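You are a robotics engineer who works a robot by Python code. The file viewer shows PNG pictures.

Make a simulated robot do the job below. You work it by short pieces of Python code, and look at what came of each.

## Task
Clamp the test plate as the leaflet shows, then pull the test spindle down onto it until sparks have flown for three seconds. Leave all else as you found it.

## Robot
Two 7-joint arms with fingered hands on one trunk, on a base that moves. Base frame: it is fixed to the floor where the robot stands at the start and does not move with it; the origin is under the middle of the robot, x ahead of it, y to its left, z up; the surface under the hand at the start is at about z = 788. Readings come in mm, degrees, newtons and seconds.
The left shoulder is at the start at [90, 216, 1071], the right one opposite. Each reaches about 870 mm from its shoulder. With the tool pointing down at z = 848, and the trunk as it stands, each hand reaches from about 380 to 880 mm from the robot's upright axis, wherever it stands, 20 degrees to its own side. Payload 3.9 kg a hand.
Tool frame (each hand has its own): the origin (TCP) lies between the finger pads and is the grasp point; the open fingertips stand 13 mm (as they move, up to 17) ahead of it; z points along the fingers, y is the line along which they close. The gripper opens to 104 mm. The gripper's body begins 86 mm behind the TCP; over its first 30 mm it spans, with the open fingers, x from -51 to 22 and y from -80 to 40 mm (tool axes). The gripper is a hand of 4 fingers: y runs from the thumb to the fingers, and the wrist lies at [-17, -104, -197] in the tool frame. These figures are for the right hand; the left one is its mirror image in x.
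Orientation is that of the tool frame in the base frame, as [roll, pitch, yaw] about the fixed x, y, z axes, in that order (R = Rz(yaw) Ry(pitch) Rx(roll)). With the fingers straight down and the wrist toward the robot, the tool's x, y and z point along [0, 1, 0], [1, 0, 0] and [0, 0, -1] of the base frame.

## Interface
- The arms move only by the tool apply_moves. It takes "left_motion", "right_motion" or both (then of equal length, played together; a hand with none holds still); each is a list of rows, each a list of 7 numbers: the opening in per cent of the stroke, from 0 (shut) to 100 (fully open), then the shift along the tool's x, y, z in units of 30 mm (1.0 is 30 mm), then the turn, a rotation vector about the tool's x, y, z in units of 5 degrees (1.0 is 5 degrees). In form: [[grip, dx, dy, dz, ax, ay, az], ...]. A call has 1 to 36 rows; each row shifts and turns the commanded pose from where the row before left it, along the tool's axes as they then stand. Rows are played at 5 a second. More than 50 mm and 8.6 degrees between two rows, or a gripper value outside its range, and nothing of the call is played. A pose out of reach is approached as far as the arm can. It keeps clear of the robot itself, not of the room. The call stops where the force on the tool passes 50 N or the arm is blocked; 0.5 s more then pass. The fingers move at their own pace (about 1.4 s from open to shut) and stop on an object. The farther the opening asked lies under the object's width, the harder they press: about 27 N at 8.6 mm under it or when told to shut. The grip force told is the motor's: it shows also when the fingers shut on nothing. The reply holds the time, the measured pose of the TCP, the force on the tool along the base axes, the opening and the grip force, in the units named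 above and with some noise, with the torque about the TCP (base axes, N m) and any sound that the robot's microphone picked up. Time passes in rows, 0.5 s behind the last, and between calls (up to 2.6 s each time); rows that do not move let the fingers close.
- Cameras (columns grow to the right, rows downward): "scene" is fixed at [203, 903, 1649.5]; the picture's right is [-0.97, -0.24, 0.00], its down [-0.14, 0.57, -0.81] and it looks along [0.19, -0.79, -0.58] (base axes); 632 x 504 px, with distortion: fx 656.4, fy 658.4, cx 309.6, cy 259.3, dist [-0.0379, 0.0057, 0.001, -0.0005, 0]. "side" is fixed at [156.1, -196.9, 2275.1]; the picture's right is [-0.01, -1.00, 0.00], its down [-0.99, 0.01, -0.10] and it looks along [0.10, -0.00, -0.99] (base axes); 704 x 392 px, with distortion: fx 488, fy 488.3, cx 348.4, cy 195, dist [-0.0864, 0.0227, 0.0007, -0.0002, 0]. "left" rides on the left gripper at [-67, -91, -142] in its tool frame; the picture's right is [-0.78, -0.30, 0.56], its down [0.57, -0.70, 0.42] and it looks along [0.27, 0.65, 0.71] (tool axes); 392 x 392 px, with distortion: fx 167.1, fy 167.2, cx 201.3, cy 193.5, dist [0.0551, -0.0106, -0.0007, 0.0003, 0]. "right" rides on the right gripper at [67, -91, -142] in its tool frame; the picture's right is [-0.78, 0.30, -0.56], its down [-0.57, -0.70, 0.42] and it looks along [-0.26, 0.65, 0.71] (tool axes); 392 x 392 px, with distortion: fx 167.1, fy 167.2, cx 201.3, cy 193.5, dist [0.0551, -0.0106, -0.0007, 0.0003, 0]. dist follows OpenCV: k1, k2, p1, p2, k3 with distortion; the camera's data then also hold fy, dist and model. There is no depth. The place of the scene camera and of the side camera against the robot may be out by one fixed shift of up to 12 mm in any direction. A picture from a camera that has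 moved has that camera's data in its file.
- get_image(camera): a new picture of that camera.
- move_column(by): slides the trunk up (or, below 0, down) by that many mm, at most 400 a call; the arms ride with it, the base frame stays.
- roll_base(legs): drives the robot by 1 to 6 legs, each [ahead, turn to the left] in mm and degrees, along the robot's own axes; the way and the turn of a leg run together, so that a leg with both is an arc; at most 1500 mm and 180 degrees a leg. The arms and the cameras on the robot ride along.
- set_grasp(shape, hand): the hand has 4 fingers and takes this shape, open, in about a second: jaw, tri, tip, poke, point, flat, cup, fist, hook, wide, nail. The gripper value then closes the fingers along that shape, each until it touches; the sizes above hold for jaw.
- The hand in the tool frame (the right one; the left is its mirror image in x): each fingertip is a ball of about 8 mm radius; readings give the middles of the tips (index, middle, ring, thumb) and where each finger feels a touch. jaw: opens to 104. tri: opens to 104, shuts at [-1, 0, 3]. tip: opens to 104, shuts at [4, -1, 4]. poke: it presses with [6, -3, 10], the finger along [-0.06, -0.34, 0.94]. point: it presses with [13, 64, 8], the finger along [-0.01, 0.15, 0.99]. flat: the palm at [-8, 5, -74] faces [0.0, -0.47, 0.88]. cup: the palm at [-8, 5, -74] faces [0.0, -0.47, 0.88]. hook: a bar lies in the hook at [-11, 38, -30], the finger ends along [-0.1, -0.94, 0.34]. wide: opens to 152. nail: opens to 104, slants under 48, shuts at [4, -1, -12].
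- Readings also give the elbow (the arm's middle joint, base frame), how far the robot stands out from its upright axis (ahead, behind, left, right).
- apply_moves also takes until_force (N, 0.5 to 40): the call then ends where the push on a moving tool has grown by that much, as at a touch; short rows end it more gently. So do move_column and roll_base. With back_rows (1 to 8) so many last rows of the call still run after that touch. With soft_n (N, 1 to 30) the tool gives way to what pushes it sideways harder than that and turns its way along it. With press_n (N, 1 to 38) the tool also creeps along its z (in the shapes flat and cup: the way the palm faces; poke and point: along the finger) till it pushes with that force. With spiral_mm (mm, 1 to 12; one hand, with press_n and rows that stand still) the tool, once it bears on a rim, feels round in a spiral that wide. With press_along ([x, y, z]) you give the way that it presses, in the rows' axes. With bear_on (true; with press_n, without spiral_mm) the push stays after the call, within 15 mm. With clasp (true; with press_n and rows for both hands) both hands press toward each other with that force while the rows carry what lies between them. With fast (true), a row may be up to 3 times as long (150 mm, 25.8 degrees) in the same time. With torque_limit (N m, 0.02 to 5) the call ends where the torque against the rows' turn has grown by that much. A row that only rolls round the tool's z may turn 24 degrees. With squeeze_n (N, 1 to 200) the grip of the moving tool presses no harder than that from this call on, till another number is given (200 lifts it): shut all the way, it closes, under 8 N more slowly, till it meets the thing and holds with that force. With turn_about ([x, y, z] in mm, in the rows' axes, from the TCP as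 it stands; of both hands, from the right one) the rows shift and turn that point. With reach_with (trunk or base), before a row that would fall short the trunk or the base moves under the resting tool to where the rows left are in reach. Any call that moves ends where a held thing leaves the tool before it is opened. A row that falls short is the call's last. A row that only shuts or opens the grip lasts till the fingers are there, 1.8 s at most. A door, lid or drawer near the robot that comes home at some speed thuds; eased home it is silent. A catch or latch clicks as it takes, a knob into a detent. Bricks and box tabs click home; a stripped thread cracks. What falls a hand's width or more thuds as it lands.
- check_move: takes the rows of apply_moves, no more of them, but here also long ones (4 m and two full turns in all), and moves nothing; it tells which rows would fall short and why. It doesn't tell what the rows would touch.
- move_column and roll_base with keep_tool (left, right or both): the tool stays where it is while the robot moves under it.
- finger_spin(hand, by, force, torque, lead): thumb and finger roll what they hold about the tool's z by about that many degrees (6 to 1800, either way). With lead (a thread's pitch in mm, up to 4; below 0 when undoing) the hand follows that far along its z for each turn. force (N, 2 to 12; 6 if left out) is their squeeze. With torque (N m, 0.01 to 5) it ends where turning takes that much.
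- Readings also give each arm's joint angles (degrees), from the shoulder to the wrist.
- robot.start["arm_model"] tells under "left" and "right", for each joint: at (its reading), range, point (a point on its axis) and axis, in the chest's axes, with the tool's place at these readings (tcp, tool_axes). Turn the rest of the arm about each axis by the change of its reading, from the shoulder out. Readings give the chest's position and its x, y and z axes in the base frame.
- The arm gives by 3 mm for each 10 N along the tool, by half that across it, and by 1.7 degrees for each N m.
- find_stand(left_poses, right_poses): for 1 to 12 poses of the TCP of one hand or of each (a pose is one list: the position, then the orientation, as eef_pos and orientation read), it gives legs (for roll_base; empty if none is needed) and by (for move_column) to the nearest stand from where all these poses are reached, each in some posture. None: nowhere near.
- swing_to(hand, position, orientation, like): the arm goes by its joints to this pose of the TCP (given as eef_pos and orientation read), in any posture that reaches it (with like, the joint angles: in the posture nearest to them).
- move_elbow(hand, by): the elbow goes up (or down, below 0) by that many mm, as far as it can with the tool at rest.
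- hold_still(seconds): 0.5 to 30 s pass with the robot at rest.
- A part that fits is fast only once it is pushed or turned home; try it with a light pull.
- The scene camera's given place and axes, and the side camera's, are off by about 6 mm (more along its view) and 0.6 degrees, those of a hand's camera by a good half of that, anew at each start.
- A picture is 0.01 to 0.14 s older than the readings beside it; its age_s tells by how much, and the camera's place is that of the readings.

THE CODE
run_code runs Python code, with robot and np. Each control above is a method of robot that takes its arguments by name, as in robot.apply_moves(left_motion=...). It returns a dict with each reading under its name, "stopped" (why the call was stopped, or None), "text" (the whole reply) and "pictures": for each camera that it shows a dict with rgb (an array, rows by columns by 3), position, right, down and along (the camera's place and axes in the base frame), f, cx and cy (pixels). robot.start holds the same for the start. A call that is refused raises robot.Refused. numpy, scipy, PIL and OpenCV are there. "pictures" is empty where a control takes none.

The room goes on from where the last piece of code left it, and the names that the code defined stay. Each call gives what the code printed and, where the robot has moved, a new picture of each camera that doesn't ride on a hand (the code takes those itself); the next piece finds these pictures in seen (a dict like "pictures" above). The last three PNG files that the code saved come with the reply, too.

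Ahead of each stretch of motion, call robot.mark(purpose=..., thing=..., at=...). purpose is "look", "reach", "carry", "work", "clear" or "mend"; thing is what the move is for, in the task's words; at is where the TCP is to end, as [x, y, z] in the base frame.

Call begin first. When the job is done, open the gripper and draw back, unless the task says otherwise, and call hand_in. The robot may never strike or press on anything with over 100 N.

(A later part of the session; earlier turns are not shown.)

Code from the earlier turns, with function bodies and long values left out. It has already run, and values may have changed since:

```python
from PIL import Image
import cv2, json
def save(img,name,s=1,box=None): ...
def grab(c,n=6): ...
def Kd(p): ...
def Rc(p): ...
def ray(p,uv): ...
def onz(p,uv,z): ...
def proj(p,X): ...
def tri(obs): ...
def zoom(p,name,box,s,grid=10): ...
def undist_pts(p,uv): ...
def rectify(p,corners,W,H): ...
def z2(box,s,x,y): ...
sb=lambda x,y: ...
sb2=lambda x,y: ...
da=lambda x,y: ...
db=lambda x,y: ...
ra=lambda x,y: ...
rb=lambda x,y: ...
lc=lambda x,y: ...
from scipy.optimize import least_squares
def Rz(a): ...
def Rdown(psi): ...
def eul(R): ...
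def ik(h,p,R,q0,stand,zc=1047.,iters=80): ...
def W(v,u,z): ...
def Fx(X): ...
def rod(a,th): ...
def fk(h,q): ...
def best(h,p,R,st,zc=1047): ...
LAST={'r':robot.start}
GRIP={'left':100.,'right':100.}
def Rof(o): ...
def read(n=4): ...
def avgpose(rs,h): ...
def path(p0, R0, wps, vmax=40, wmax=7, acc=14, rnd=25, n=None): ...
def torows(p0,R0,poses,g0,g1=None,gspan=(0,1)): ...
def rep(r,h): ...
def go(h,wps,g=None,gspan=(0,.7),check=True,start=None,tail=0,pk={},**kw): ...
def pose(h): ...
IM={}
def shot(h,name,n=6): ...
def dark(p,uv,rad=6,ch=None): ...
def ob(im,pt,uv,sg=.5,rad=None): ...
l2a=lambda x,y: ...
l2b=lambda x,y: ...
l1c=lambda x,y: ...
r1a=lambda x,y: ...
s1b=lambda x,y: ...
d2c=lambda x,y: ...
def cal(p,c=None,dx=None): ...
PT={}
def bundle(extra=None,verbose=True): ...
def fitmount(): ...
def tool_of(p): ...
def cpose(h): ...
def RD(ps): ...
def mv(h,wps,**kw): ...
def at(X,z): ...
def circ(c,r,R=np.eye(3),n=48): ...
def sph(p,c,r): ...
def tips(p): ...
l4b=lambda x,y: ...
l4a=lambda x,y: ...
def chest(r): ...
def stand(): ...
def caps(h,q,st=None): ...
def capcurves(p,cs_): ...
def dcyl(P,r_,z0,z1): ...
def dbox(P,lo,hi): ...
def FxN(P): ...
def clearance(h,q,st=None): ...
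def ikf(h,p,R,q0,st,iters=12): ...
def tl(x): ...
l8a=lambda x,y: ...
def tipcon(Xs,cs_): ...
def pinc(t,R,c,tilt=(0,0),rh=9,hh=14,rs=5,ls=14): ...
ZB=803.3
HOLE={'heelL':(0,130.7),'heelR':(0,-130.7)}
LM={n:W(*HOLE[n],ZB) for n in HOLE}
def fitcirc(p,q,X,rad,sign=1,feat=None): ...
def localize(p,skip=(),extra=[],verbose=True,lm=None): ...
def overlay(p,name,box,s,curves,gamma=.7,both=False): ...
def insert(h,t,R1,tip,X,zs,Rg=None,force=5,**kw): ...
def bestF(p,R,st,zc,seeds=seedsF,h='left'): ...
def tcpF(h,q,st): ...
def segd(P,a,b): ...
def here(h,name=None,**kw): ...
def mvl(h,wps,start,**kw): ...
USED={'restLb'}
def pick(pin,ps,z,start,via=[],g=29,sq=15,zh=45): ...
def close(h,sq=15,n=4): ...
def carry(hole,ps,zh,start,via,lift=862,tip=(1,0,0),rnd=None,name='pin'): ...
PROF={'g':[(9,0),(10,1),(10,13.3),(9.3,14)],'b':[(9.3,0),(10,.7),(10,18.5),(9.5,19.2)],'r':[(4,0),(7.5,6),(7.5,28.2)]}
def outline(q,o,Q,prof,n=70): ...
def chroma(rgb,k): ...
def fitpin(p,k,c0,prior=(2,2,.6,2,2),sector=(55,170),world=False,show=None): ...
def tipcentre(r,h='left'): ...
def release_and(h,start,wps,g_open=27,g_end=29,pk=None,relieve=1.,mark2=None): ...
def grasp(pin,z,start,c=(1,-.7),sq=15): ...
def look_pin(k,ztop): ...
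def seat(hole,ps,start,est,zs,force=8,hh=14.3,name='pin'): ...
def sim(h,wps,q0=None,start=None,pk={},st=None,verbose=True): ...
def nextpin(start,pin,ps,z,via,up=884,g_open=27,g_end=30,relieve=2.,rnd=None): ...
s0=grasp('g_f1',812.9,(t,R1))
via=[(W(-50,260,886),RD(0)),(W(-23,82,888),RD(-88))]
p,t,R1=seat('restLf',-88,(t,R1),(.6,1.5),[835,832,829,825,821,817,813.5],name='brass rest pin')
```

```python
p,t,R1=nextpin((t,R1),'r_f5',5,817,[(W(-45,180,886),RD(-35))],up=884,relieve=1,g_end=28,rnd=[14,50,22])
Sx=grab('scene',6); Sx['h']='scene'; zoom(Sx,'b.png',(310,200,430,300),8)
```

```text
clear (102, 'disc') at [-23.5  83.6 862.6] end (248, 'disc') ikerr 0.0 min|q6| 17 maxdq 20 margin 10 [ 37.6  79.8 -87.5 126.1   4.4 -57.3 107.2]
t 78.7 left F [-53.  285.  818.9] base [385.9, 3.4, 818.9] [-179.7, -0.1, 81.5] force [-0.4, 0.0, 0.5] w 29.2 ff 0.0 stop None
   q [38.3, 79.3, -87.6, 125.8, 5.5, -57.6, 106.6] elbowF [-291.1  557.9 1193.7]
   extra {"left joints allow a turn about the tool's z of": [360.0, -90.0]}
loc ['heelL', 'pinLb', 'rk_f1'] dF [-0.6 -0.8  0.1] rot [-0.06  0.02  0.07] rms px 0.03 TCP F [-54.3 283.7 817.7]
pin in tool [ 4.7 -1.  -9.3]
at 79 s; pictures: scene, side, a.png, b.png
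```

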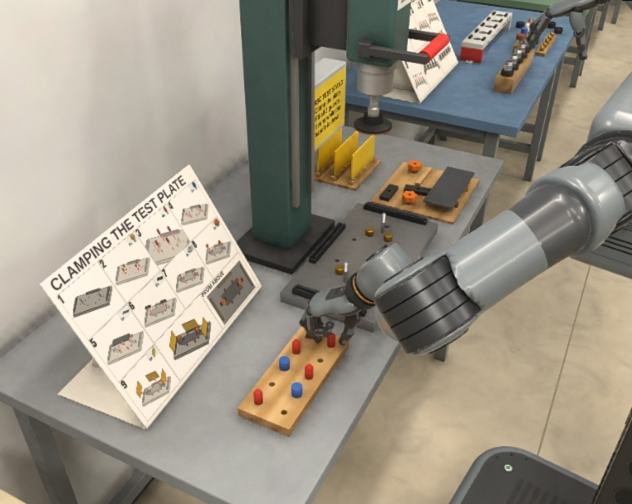

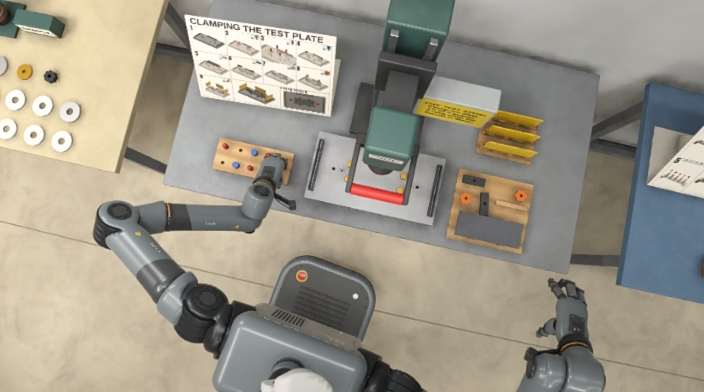

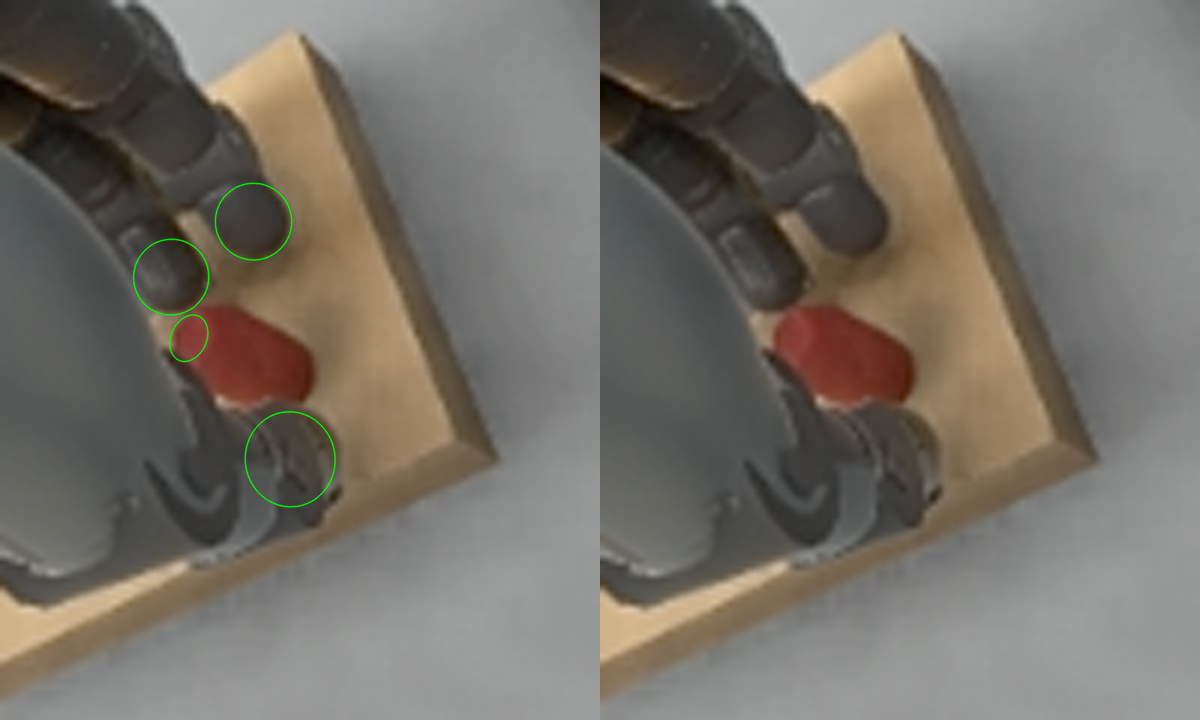

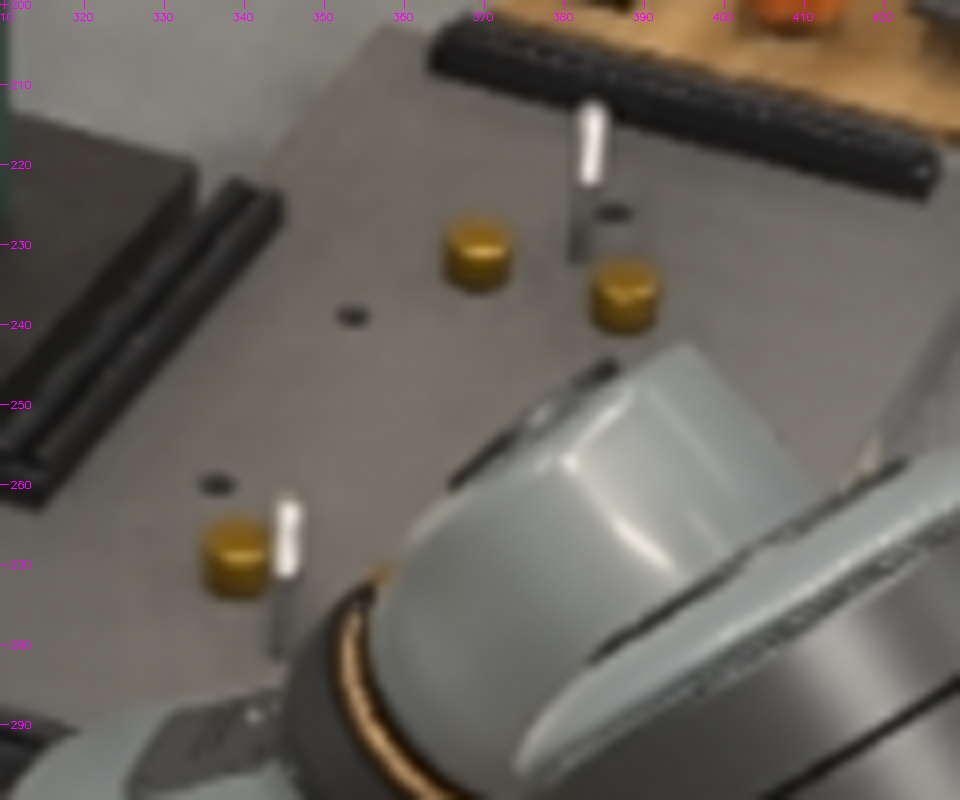

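```python
def grasp(pin,z,start,c=(1,-.7),sq=15,g1=24):
    t,R1=start; tg=at(PT[pin],z)-R1@[c[0],c[1],0]
    robot.mark(purpose='reach',thing='pin '+pin,at=list(tg))
    rows=torows(t,R1,[(tg,R1)],g1)+[[0,0,0,0,0,0,0]]*3
    r=robot.apply_moves(left_motion=rows,squeeze_n=sq); GRIP['left']=0; rep(r,'left'); print(r['left_fingertips'],tipcentre(r))
    assert r['left_finger_force']>3 and r['left_gripper_width']>4
    LM['rk_'+pin[2:]]=at(PT[pin],798.7)
    return tg,R1
s0=grasp('r_f5',817,(t,R1),c=(1.5,-.7))
via=[(W(-50,180,888),RD(0)),(W(-48,60,886),RD(0)),(W(15,-15,853),RD(0)),(W(46,-45,850),RD(0))]
r=carry('pinRb',0,842,s0,via,lift=866,name='red pin',rnd=[20,40,30,25,5])
p,t,R1,est=look_pin('r',-10)
```

```text
t 80.6 left F [-53.9 287.1 816.1] base [385.6, 5.7, 816.1] [-179.7, -0.1, 81.5] force [-0.9, -0.1, -0.5] w 8.9 ff 9.8 stop None
   q [37.9, 79.7, -87.6, 125.7, 5.0, -57.0, 106.8] elbowF [-294.   558.8 1193. ]
   extra {'left_mean force': [-0.07, -0.09, 0.1], 'left_touch': [[-3.9, 7.4, 4.0], [7.6, 4.3, 2.9], None, [-0.1, -7.6, 3.3]], 'right_mean force': [0.01, 0.05, 0.09], "left joints allow a turn about the tool's z of": [360.0, -90.0]}
[[-7.9, 11.0, 4.4], [11.3, 8.9, 3.7], [30.4, -7.2, -56.0], [0.8, -13.4, 4.0]] (array([0.6, 0.7]), np.float64(13.696300249462617))
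clear (19, 'disc') at [ 37.  -36.3 850.9] end (26, 'disc') ikerr 0.0 min|q6| 58 maxdq 10 margin 10 [ 62.2  19.9 -84.9  81.2  27.1 -72.7  96.5]
t 84.1 left F [ 46.5 -45.1 841.6] base [405.6, -340.8, 841.6] [-179.7, -0.1, 76.3] force [-0.1, -0.2, 0.5] w 8.2 ff 10.3 stop None
   q [63.8, 20.7, -86.4, 81.9, 28.8, -72.1, 97.3] elbowF [-163.1  293.7 1126.4]
   extra {'left_touch': [[-4.0, 7.6, 3.5], [6.8, 4.8, 3.0], None, [0.6, -7.0, 2.9]], "left joints allow a turn about the tool's z of": [60.0, -60.0]}
[[-7.4, 12.4, 3.0], [11.4, 9.1, 3.2], [30.3, -5.7, -65.4], [0.8, -13.4, 4.0]] (24, 'disc')
loc ['heelR', 'pinLb', 'pinLf', 'pinRf'] dF [-1.2  0.8 -0.9] rot [-0.01 -0.03  0.08] rms px 0.04 TCP F [ 45.7 -45.9 840.6]
pin top [  1.5   2.3 -10. ] tilt [-0. -0.] tip [ 1.5  2.3 32.2] n 36 rms 0.38 grow -0.20
tips [0.2 1. ] 14.031233812270353 est [1. 1.]
at 84 s; pictures: scene, side, a.png
```

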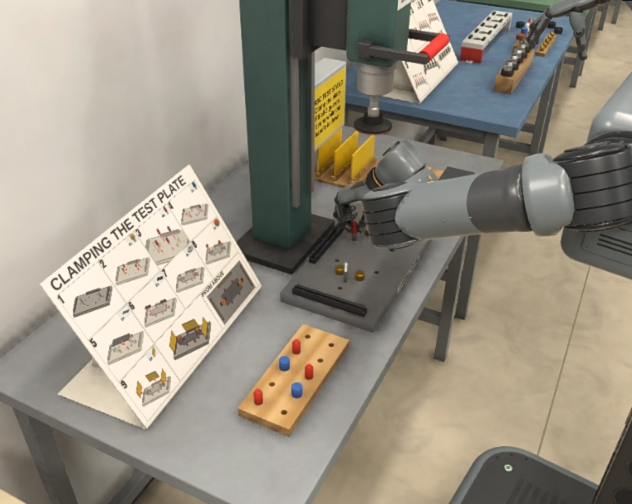

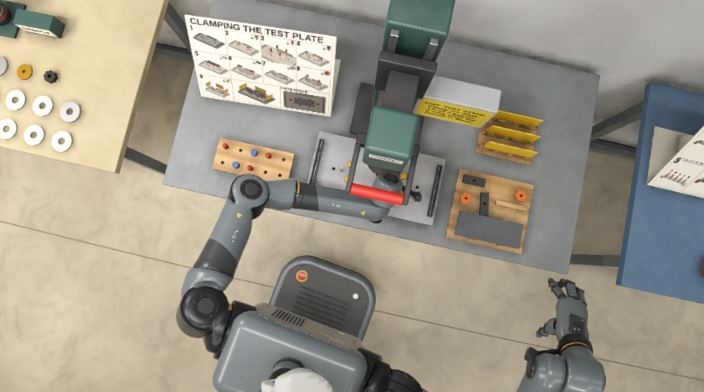

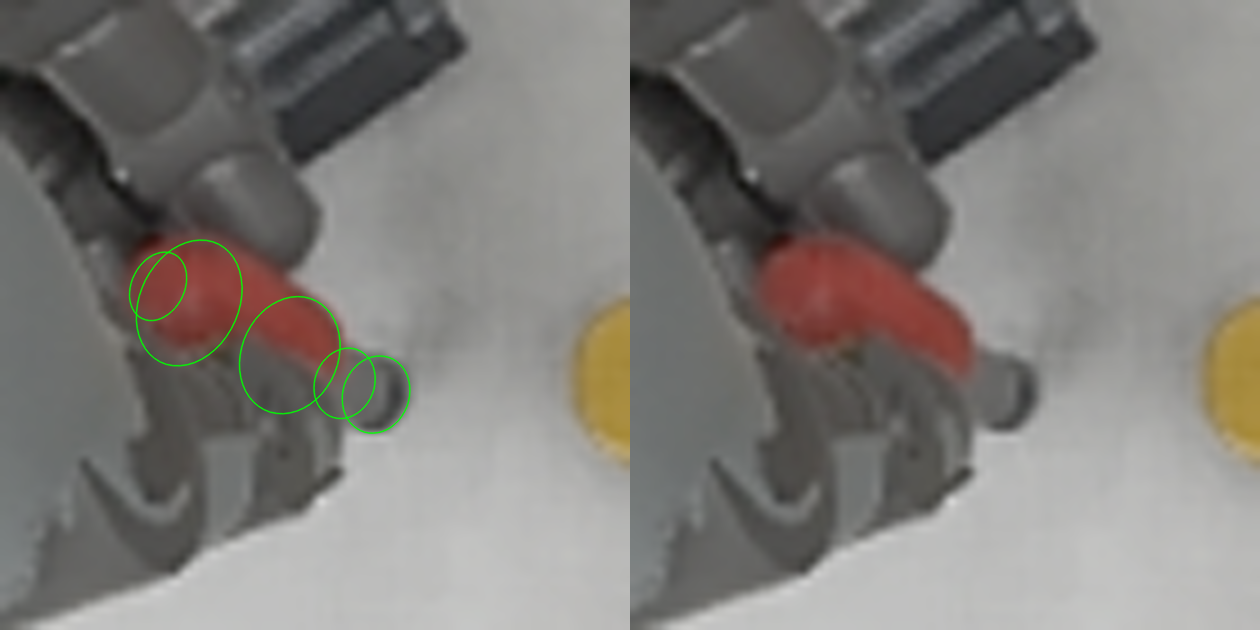

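```python
fitpin(p,'r',(1,0,-10.5),prior=(2,2,.3,4,4))
a=overlay(p,None,(195,212,230,245),20,[circ(t+R1@[1,0,33.5],4.75,R1),circ(t+R1@[1,0,17.7],7.5,R1),circ(LM['pinRb'],5.2)],1.,False)
b=p['rgb'][212:245,195:230].astype(float); b=np.clip((b-30)*2.2,0,255).astype(np.uint8); b=cv2.resize(b,None,fx=20,fy=20,interpolation=cv2.INTER_CUBIC)
Image.fromarray(np.hstack([a,b])).save('a.png')
Sx=grab('scene',8); Sx['h']='scene'
overlay(Sx,'b.png',(338,210,372,248),18,[circ(t+R1@[1,0,33.5],4.75,R1),circ(t+R1@[1,0,17.7],7.5,R1),circ(t+R1@[1,0,-10.5],4,R1),circ(LM['pinRb'],5.2)],.8,True)
```

```text
pin top [  0.4   3.5 -10.5] tilt [5.4 2.8] tip [ 2.5 -0.5 31.4] n 38 rms 0.46 grow -0.32
at 84 s; pictures: a.png, b.png
```

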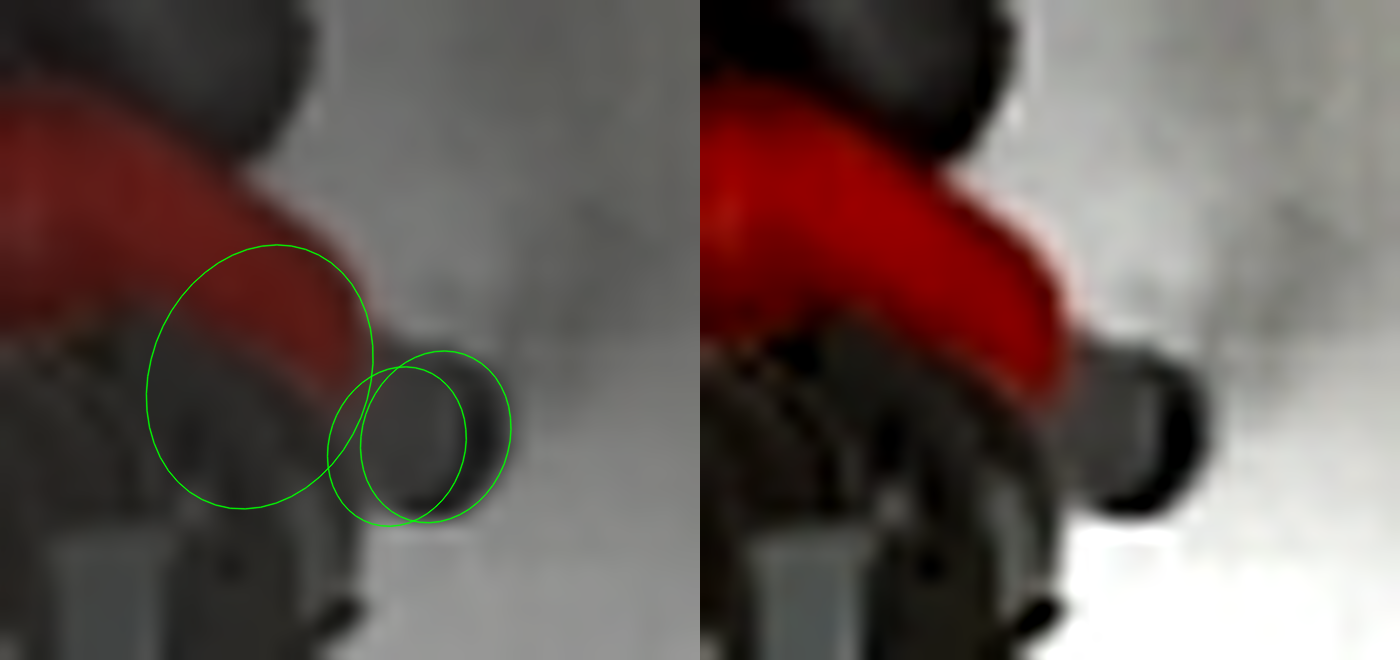

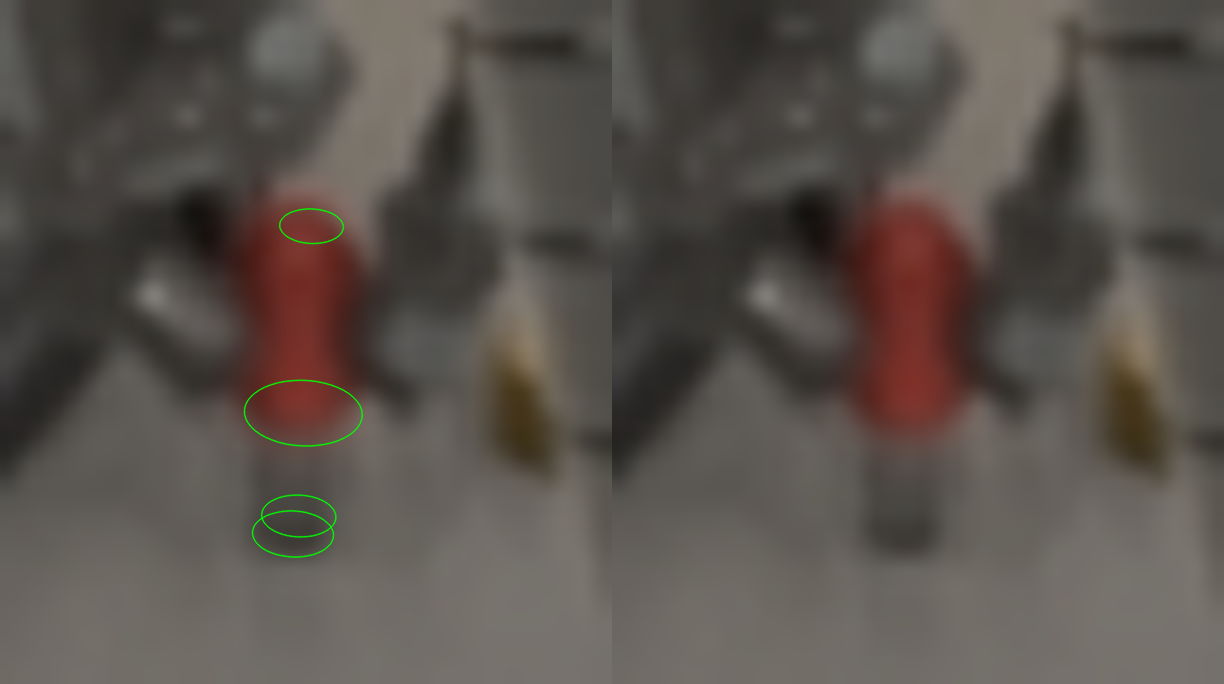

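```python
p,t,R1=seat('pinRb',0,(t,R1),(.7,1.1),[839,836,833,829,825,821,817.5],hh=28.2,name='red pin')
```

```text
t 86.0 left F [ 46.3 -46.3 820.3] base [405.1, -341.9, 820.3] [179.9, 0.4, 76.8] force [1.1, -0.3, 2.8] w 8.2 ff 15.1 stop None
   q [62.0, 19.1, -87.5, 78.8, 26.6, -70.0, 98.7] elbowF [-169.4  290.4 1112. ]
   extra {'left_touch': [[-3.2, 7.8, 3.9], [7.4, 4.8, 6.1], None, [1.2, -6.7, 1.9]], "left joints allow a turn about the tool's z of": [60.0, -60.0]}
  cam-TCP [ 47.1 -45.7 820.4] [[-7.7, 11.7, 4.0], [11.4, 9.1, 3.2], [30.3, -5.7, -65.4], [-0.4, -13.0, 2.9]] [-0.04, -0.08, -0.03]
loc ['heelR', 'pinLb', 'pinLf', 'pinRf'] dF [-2.3 -0.9 -0.7] rot [-0.07  0.02 -0.01] rms px 0.06 TCP F [ 44.8 -46.6 819.8]
seated top in tool [  0.6   1.9 -11.7]
at 86 s; pictures: scene, side, a.png
```

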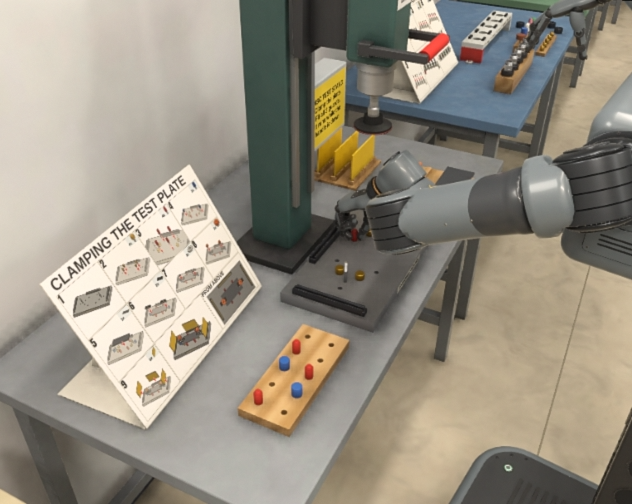

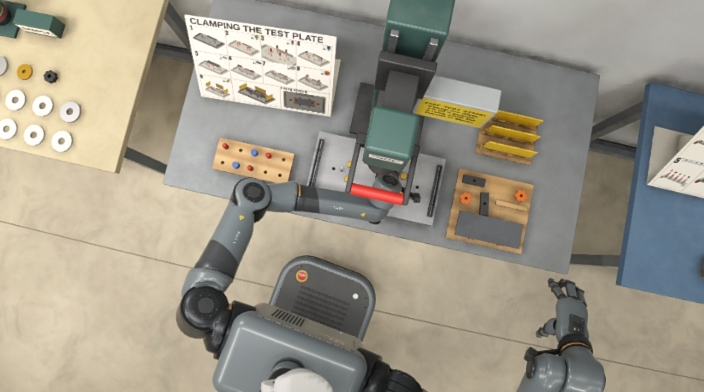

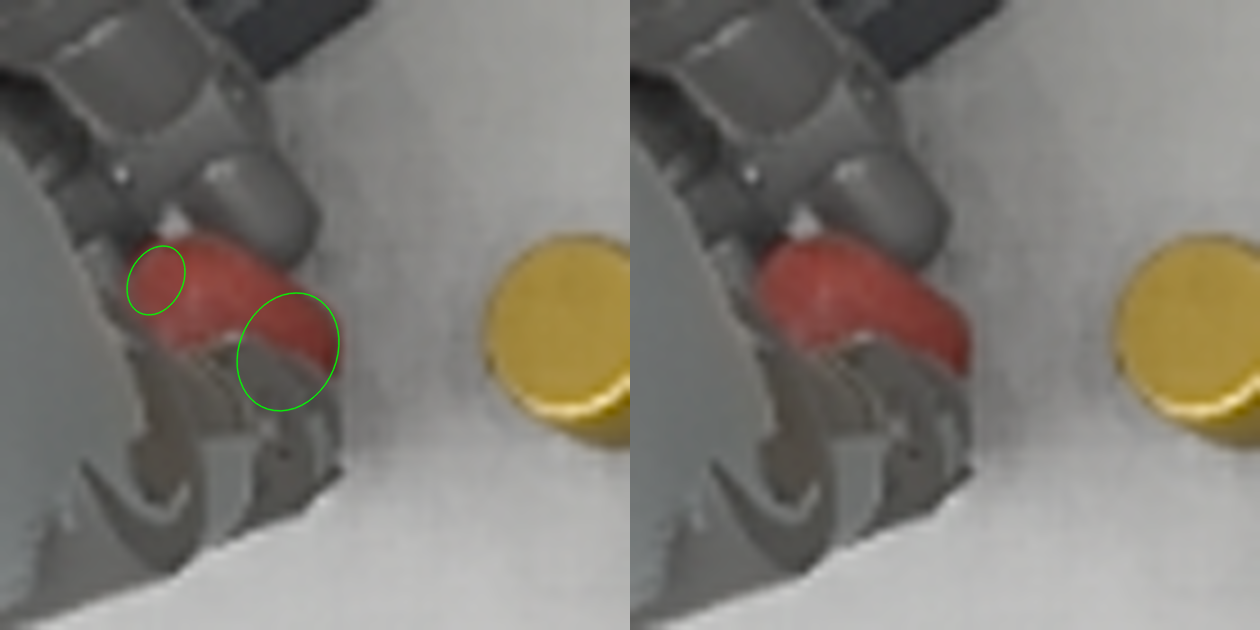

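```python
p,t,R1=nextpin((t,R1),'r_b4',3,817,[(W(15,-15,855),RD(0)),(W(-48,60,884),RD(0)),(W(-35,200,884),RD(2))],up=852,g_open=24,g_end=28,relieve=2,rnd=[7,30,30,40,22])
```

```text
clear (18, 'disc') at [ 35.4 -36.6 852.9] end (266, 'disc') ikerr 0.0 min|q6| 45 maxdq 10 margin 14 [ 38.6  82.5 -84.7 117.6   9.9 -45.4 100.5]
t 90.5 left F [ -2.2 333.2 817.1] base [446.6, 38.4, 817.1] [-179.8, -0.2, 79.4] force [-0.2, -0.4, -0.9] w 30.1 ff 0.0 stop None
   q [41.0, 82.7, -87.1, 117.4, 10.2, -45.1, 101.0] elbowF [-295.   564.9 1209.8]
   extra {"left joints allow a turn about the tool's z of": [360.0, -110.0]}
loc ['rk_b5', 'rk_f4', 'rk_b2', 'rk_f1', 'rk_f5'] dF [-1.5  0.3  0.6] rot [ 0.03 -0.02 -0.06] rms px 0.15 TCP F [ -4.1 332.9 816.4]
pin in tool [  0.7  -1.4 -10.5]
at 90 s; pictures: scene, side, a.png
```

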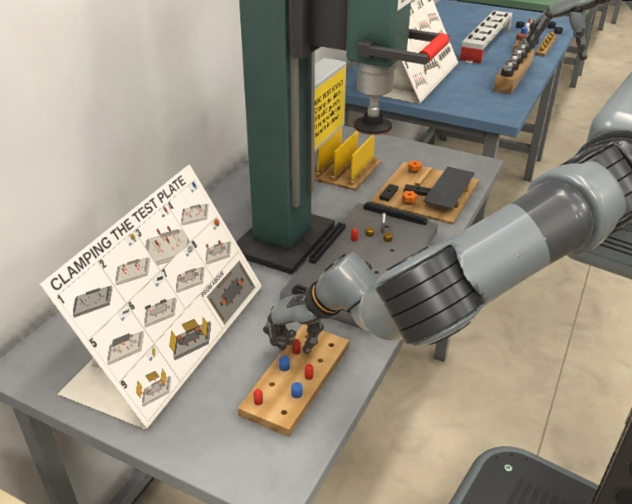

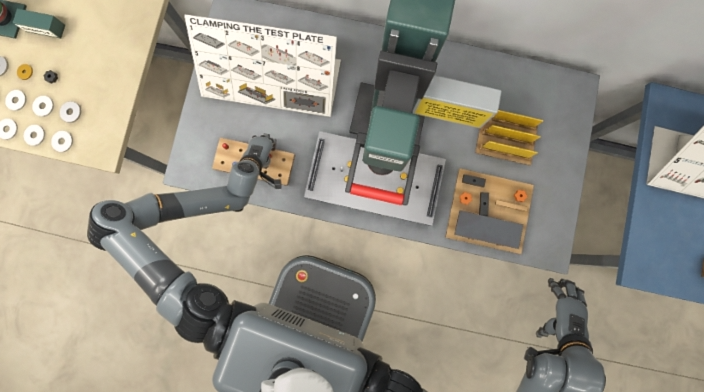

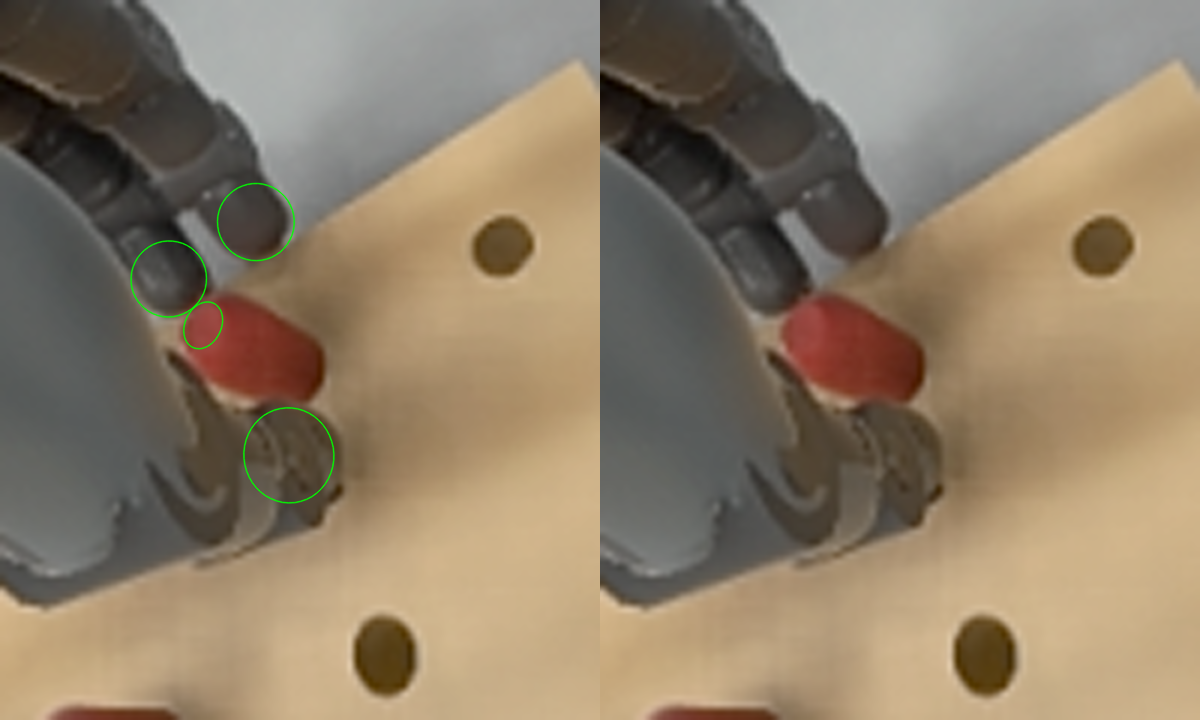

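```python
def look_pin(k,ztop):
    p,t,R1=here('left',skip=USED); top,tip=fitpin(p,k,(1,0,ztop),prior=(2,2,.3,.1,.1)); c,rad=tipcentre(LAST['r'])
    est=.6*(top[:2]+([-.5,-.9] if k=='r' else [-.1,-1.1]))+.4*(c+[.2,-.1]); print('tips',c,rad,'est',est)
    hh=PROF[k][-1][1]; o=t+R1@[est[0],est[1],ztop]
    cur=[circ(o+R1[:,2]*h_,r_,R1) for r_,h_ in PROF[k]]+[circ(o+R1[:,2]*(hh+15.5),4.75,R1)]+[circ(X,5.2) for X in LM.values()]
    overlay(p,'a.png',(183,205,233,250),13,cur,.6,True)
    return p,t,R1,est
s0=grasp('r_b4',817,(t,R1),c=(1,-.7))
via=[(W(35,220,882),RD(-3)),(W(48,100,880),RD(-5)),(W(46.7,45.5,862),RD(-5))]
r=carry('pinLb',-5,842,s0,via,lift=866,name='red pin',rnd=[20,40,25,10])
p,t,R1,est=look_pin('r',-10.5)
```

```text
t 92.7 left F [ -4.6 334.  817.9] base [444.5, 39.8, 817.9] [-179.8, -0.2, 79.4] force [-1.5, 0.9, 0.5] w 8.1 ff 12.5 stop None
   q [40.9, 82.9, -87.1, 117.7, 10.2, -45.2, 101.0] elbowF [-296.   564.3 1210.6]
   extra {'left_mean force': [-0.87, -0.05, -0.01], 'left_touch': [[-4.0, 6.7, 4.4], [6.3, 7.2, 3.1], None, [1.7, -6.7, 2.9]], 'right_mean force': [-0.04, -0.07, 0.03], "left joints allow a turn about the tool's z of": [360.0, -110.0]}
[[-7.2, 11.2, 4.5], [11.2, 9.9, 3.2], [30.2, -7.0, -59.6], [0.1, -12.3, 1.6]] (array([1.3, 1.4]), np.float64(13.319886249508684))
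clear (24, 'disc') at [ 46.7  47.5 859.8] end (37, 'disc') ikerr 0.0 min|q6| 46 maxdq 6 margin 20 [ 59.4  38.7 -86.8  97.7  25.  -66.4  93.9]
t 95.9 left F [ 48.8  43.6 843.2] base [428.6, -255.1, 843.2] [-179.8, 0.1, 71.5] force [0.4, 0.0, 0.1] w 7.2 ff 14.5 stop None
   q [60.7, 38.8, -87.6, 97.5, 26.2, -65.9, 94.1] elbowF [-168.8  387.9 1140.8]
   extra {'left_touch': [[-4.5, 8.9, 3.8], [7.3, 7.2, 3.1], None, [0.7, -6.1, 3.3]], "left joints allow a turn about the tool's z of": [60.0, -110.0]}
[[-7.2, 11.2, 4.5], [11.2, 9.9, 3.2], [30.0, -4.9, -63.4], [0.7, -12.0, 2.3]] (33, 'disc')
loc ['heelL', 'pinLf', 'pinRf'] dF [-0.2  0.8 -0.6] rot [-0.02 -0.01  0.03] rms px 0.02 TCP F [ 47.4  43.4 842.5]
pin top [  1.2   2.1 -10.5] tilt [0. 0.] tip [ 1.2  2.1 31.7] n 36 rms 0.52 grow -0.03
tips [1.3 1.6] 13.177244220175313 est [1.  1.3]
at 96 s; pictures: scene, side, a.png
```

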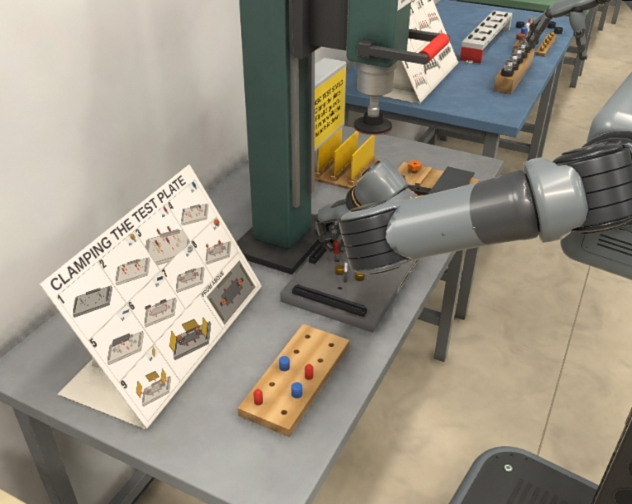

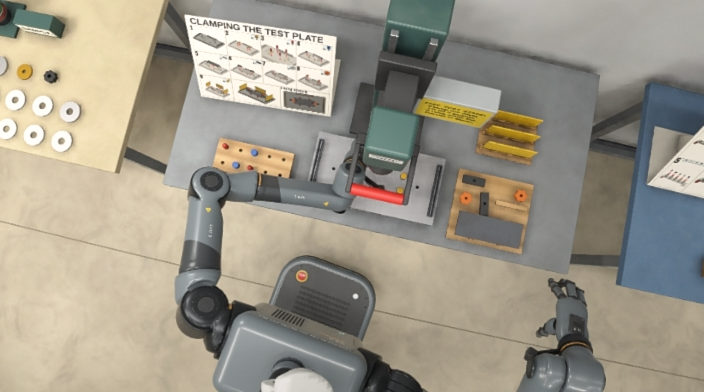

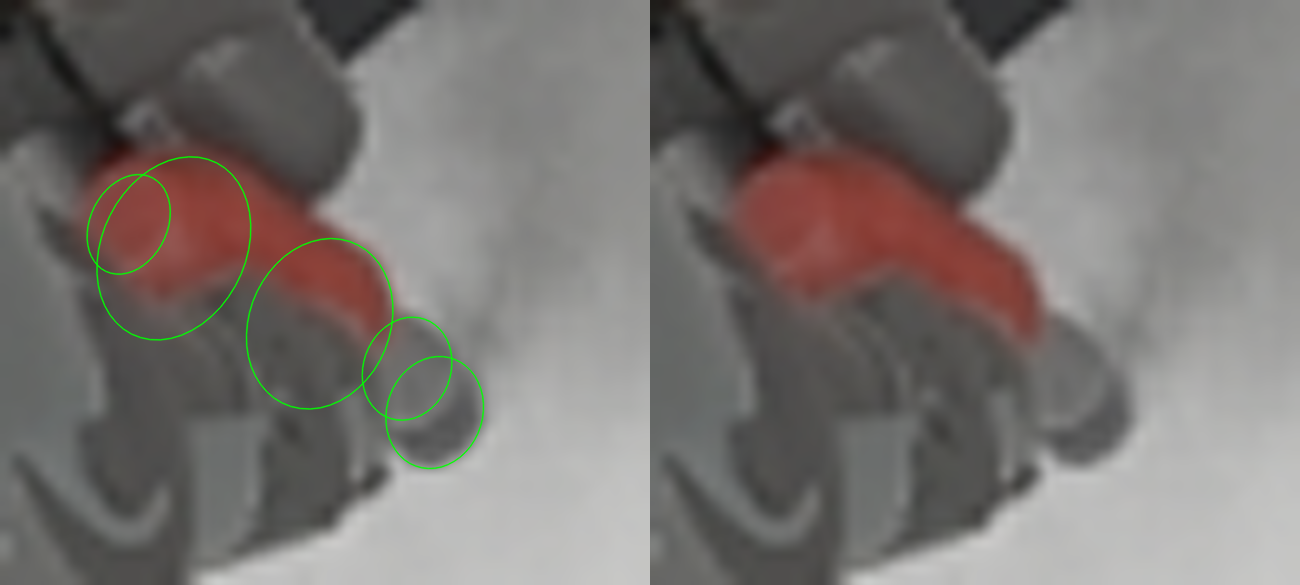

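```python
p,t,R1=seat('pinLb',-5,(t,R1),(1.0,.9),[840,837,834,830,826,822,818],hh=28.2,name='red pin')
```

```text
t 97.8 left F [ 46.2  45.6 822.2] base [426.5, -252.5, 822.2] [180.0, 0.0, 71.2] force [-0.4, 0.6, 6.1] w 7.2 ff 15.1 stop None
   q [58.6, 37.5, -88.4, 95.0, 23.5, -64.1, 95.0] elbowF [-171.4  385.1 1126.8]
   extra {'left_touch': [[-5.3, 6.9, 4.0], [7.0, 6.9, 6.3], None, [0.6, -6.3, 3.1]], "left joints allow a turn about the tool's z of": [60.0, -100.0]}
  cam-TCP [ 46.5  45.6 821.3] [[-7.2, 11.2, 4.5], [11.2, 9.9, 3.2], [30.0, -4.9, -63.4], [0.7, -12.0, 2.3]] [0.01, -0.05, 0.01]
loc ['heelL', 'pinLf'] dF [-1.5 -0.4 -0.1] rot [-0.   -0.    0.07] rms px 0.02 TCP F [ 45.   45.2 821.1]
seated top in tool [  0.9   1.6 -10.4]
at 98 s; pictures: scene, side, a.png
```

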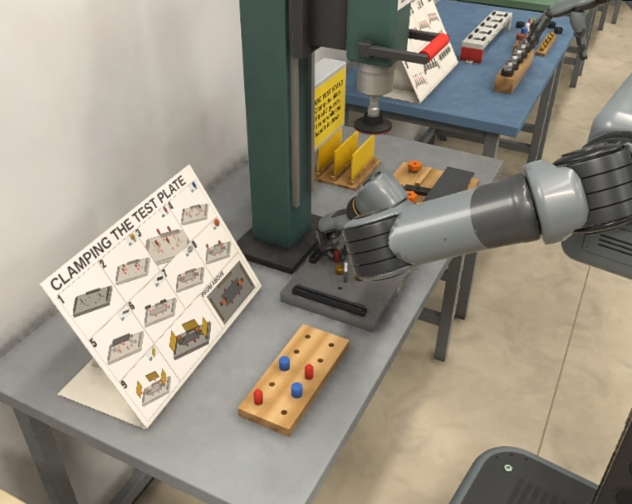

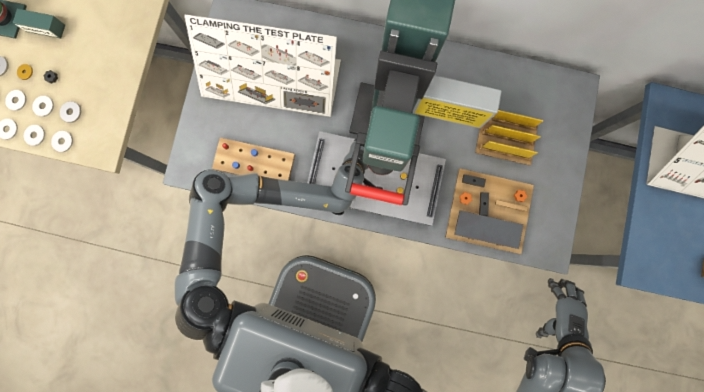

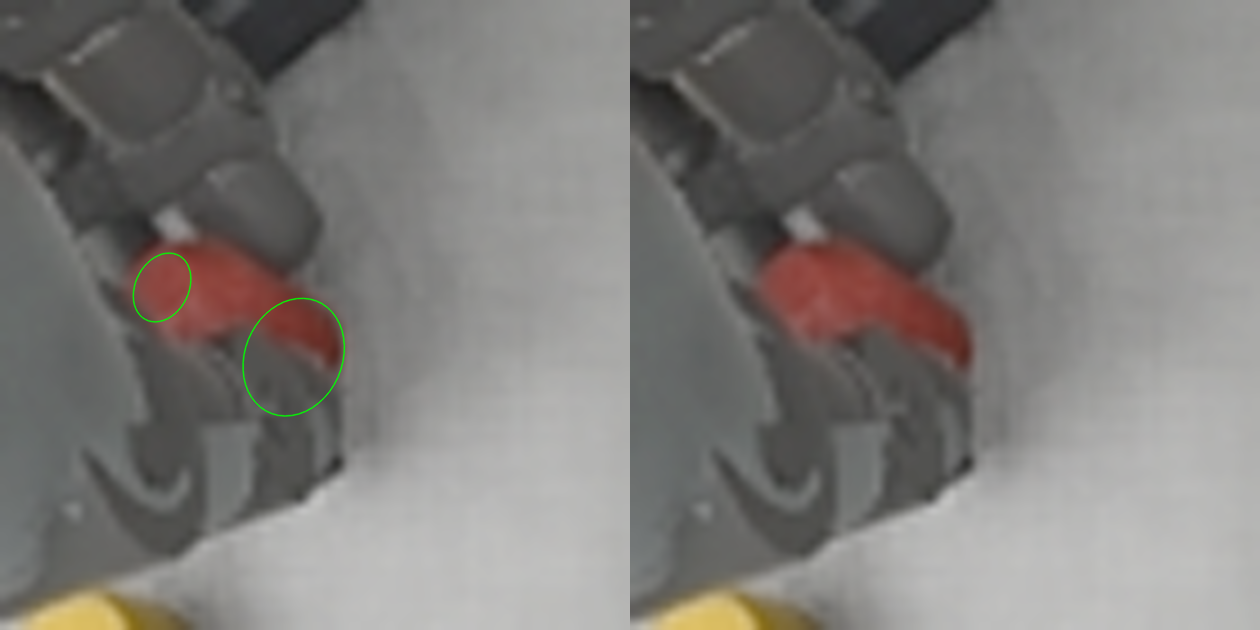

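```python
p,t,R1=nextpin((t,R1),'r_f3',42,817,[(W(48,100,878),RD(-3)),(W(10,230,880),RD(18))],up=860,g_open=24,g_end=28,relieve=2,rnd=[8,25,50,22])
def fitsil(p,q,X,k):
    g=chroma(p['rgb'],k); Q=np.diag([1.,-1,-1]); P,nr=outline(q,X,Q,PROF[k],48)
    if P.min()<3 or P.max()>388: return None
    f=lambda P_: cv2.remap(g,P_[...,0].astype(np.float32),P_[...,1].astype(np.float32),cv2.INTER_LINEAR); sh=np.zeros(2)
    for w in (3.5,2,1.5):
        ts=np.arange(-w,w+.01,.125); pts=(P+sh)[:,None]+nr[:,None]*ts[None,:,None]
        gr=f(pts-.7*nr[:,None])-f(pts+.7*nr[:,None]); kk=gr.argmax(1); m=gr.max(1); ok=(m>max(.05,.35*np.percentile(m,80)))&(kk>0)&(kk<len(ts)-1)
        if ok.sum()<25: return None
        wt=np.clip(gr-.6*m[:,None],0,None); e=(wt*ts).sum(1)/(wt.sum(1)+1e-9); A=np.c_[nr,np.ones(48)][ok]
        s=least_squares(lambda x:np.r_[A@x-e[ok],x[2]],np.zeros(3),loss='cauchy',f_scale=.4); sh=sh+s.x[:2]
    return sh,ok.mean(),np.sqrt(np.mean(s.fun**2)),s.x[2]
KIND={n:{'r':'g','p':'r','h':'b'}[n[0]] for n in HOLE}
def survey(names,since=0):
    out={}
    for n in names:
        k=KIND[n]; X=at(LM[n],ZB+PROF[k][-1][1]); obs=[]
        for nm,pp in list(IM.items())[since:]:
            if 'loc' not in pp: continue
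            q=pp['loc'][0]
            if np.dot(X-q['position'],q['along'])<40: continue
            f=fitsil(pp,q,X,k)
            if f and f[1]>.88 and f[2]<.5: obs.append((q,proj(q,X)[0]+f[0],nm))
        if obs: print(n,[(o[2],np.round(Fx(onz(o[0],o[1],X[2]))[:2]-HOLE[n],1)) for o in obs])
        if len(obs)>1: print('    tri',Fx(tri([o[:2] for o in obs])[0])-Fx(X))
survey(USED)
```

```text
clear (26, 'disc') at [ 45.3  50.  861.3] end (269, 'disc') ikerr 0.0 min|q6| 65 maxdq 6 margin 12 [ 34.8  82.5 -82.7 125.4  17.6 -73.9 129. ]
t 102.1 left F [-55.6 380.8 818.1] base [405.8, 97.2, 818.1] [179.9, -0.3, 118.7] force [-0.2, 0.3, 0.7] w 27.5 ff 0.0 stop None
   q [35.8, 82.8, -84.2, 125.6, 17.6, -73.9, 129.6] elbowF [-306.7  568.6 1200.7]
   extra {"left joints allow a turn about the tool's z of": [360.0, -70.0]}
loc ['rk_b5', 'rk_f4', 'rk_f5', 'rk_b4'] dF [-0.4 -1.  -0.3] rot [-0.07 -0.02 -0.18] rms px 0.16 TCP F [-56.  380.  816.1]
pin in tool [ -0.1  -0.  -10.8]
restRf [('x25', array([0.5, 0.4])), ('x26', array([0.5, 0.4])), ('x28', array([0.7, 0.6])), ('x29', array([0.4, 0.7])), ('x31', array([0.5, 0.7])), ('x32', array([0.4, 0.7]))]
    tri [ 0.5  0.6 -0.1]
restLf [('x31', array([ 0.1, -0. ])), ('x32', array([-0. , -0.2])), ('x34', array([-0. , -0.1])), ('x35', array([ 0. , -0.2]))]
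    tri [ 0.  -0.2  0.1]
pinRb [('x34', array([-0.1, -0.4])), ('x35', array([-0.4, -0.3]))]
    tri [ 1.2 -0.9 -2.1]
restRb [('x31', array([ 0.7, -0.4])), ('x32', array([ 0.7, -0.3])), ('x34', array([ 0.6, -0.4])), ('x35', array([ 0.5, -0.3]))]
    tri [ 0.6 -0.4 -0.1]
restLb [('l12', array([0.9, 0.5])), ('x25', array([0.7, 0.5])), ('x26', array([0.5, 0.9])), ('x31', array([0.8, 0.9])), ('x32', array([0.6, 0.7])), ('x34', array([0.7, 0.6])), ('x35', array([0.6, 0.5]))]
    tri [0.6 0.4 0.2]
at 102 s; pictures: scene, side, a.png
```

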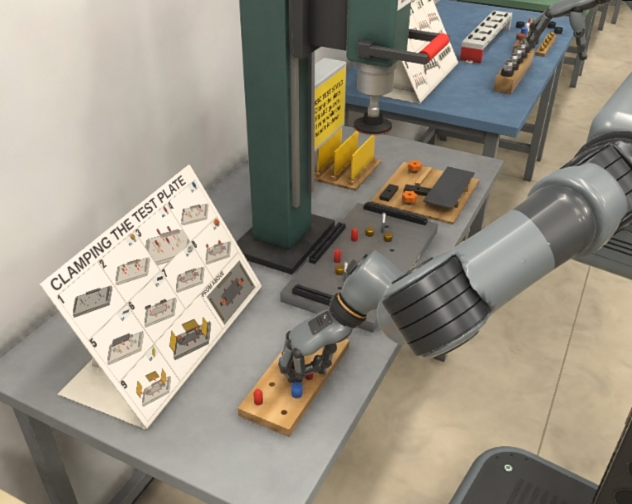

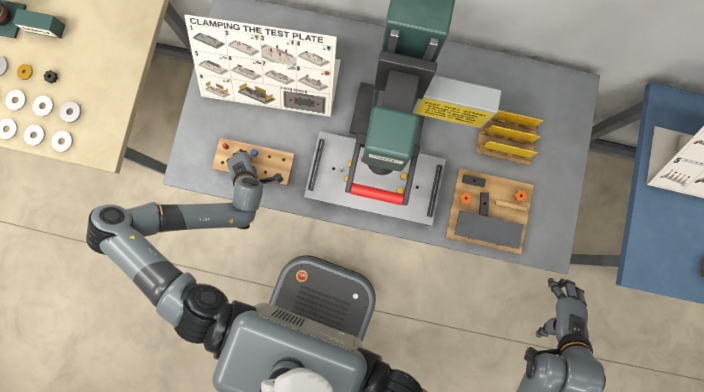

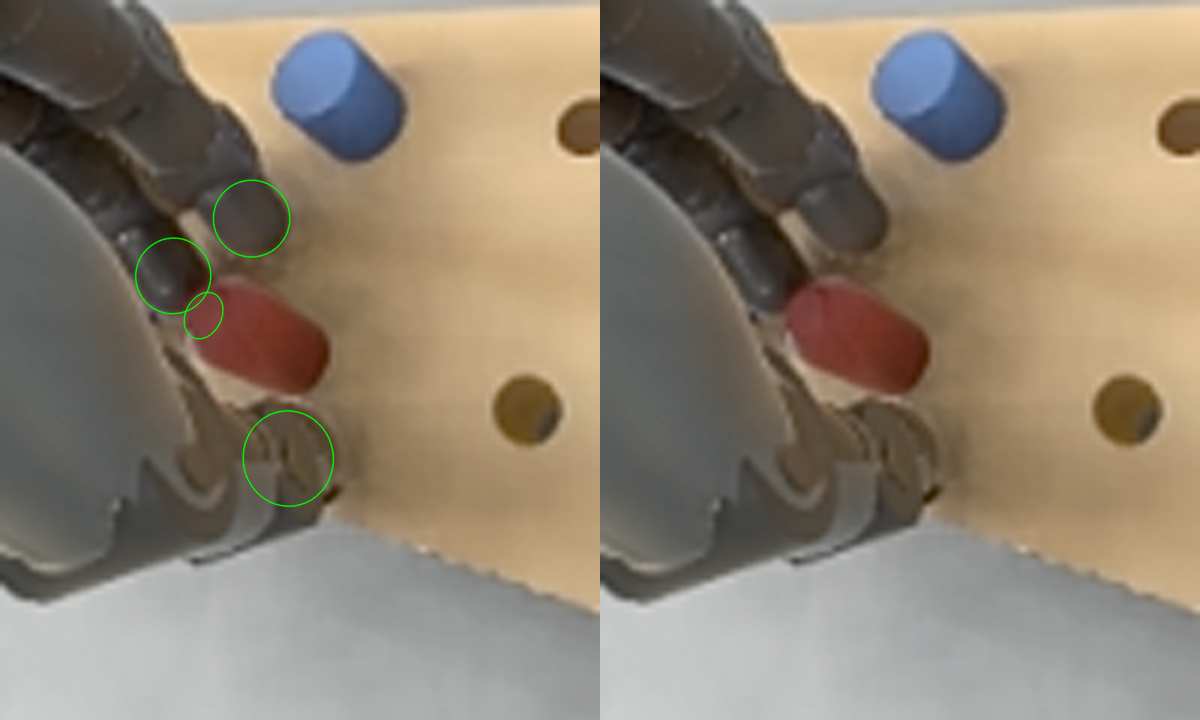

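```python
SIL={n:(W(HOLE[n][0]+d[0],HOLE[n][1]+d[1],ZB+14.2),'g') for n,d in dict(restRf=(.5,.6),restLf=(0,-.15),restRb=(.6,-.35),restLb=(.65,.65)).items()}
def silobs(p):
    q=cal(p); out=[]
    for n,(X,k) in SIL.items():
        if np.dot(X-q['position'],q['along'])<40: continue
        f=fitsil(p,q,X,k)
        if f and f[1]>.88 and f[2]<.5: out.append(('s_'+n,X,proj(q,X)[0]+f[0],.25))
    return out
def here(h,name=None,**kw):
    p=shot(h,name or 'x%d'%len(IM),n=4); kw.setdefault('skip',USED); z,t,R=localize(p,extra=silobs(p),**kw); return p,t,R
s0=grasp('r_f3',817,(t,R1),c=(1,0))
via=[(W(-58,230,884),RD(25)),(W(-58,70,884),RD(8)),(W(-47,-45,868),RD(0))]
r=carry('pinRf',0,842,s0,via,lift=862,name='red pin',rnd=[20,40,40,14])
p,t,R1,est=look_pin('r',-10.5)
```

```text
t 104.0 left F [-55.1 380.  817.3] base [406.1, 96.3, 817.3] [179.9, -0.3, 118.6] force [-0.8, -1.2, 0.4] w 6.5 ff 10.5 stop None
   q [36.0, 82.7, -84.1, 125.5, 17.8, -74.0, 129.4] elbowF [-301.2  568.1 1203.9]
   extra {'left_mean force': [0.16, 0.07, 0.41], 'left_touch': [[-4.8, 6.0, 3.5], [6.6, 5.0, 3.1], None, [-0.8, -8.4, 4.1]], 'right_mean force': [0.15, -0.2, 0.25], "left joints allow a turn about the tool's z of": [360.0, -70.0]}
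[[-7.9, 10.6, 3.0], [11.7, 8.0, 3.7], [29.0, -6.0, -59.4], [-0.3, -13.3, 3.0]] (array([0.7, 0.6]), np.float64(13.509217648763853))
clear (69, 'disc') at [-48.8 -25.9 870.7] end (83, 'disc') ikerr 0.0 min|q6| 74 maxdq 6 margin 10 [ 59.7  22.7 -89.   98.2  22.6 -83.7 106.6]
t 107.8 left F [-44.5 -47.4 842.6] base [316.6, -321.8, 842.6] [-180.0, 0.5, 76.8] force [0.2, 0.7, -1.7] w 5.9 ff 10.9 stop None
   q [61.5, 23.3, -90.2, 98.5, 24.1, -82.8, 108.2] elbowF [-165.8  313.6 1113. ]
   extra {'left_touch': [[-4.5, 7.3, 3.9], [6.3, 5.4, 3.3], None, [0.2, -7.1, 2.8]], "left joints allow a turn about the tool's z of": [80.0, -100.0]}
[[-7.9, 10.6, 3.0], [10.8, 8.0, 3.8], [30.1, -4.4, -64.1], [0.1, -13.1, 2.9]] (79, 'disc')
loc ['heelL', 'heelR', 'pinLf', 'rk_b5', 'rk_f4', 'rk_b2', 'rk_f5', 'rk_f3', 's_restRf', 's_restLf', 's_restRb'] dF [-1.1 -0.2 -1.2] rot [ 0.13 -0.13  0.26] rms px 0.49 TCP F [-45.  -47.8 842.8]
pin top [  0.3   0.7 -10.5] tilt [0. 0.] tip [ 0.3  0.7 31.7] n 39 rms 0.48 grow -0.08
tips [0.2 0.5] 13.225525782824798 est [0. 0.]
at 108 s; pictures: scene, side, a.png
```

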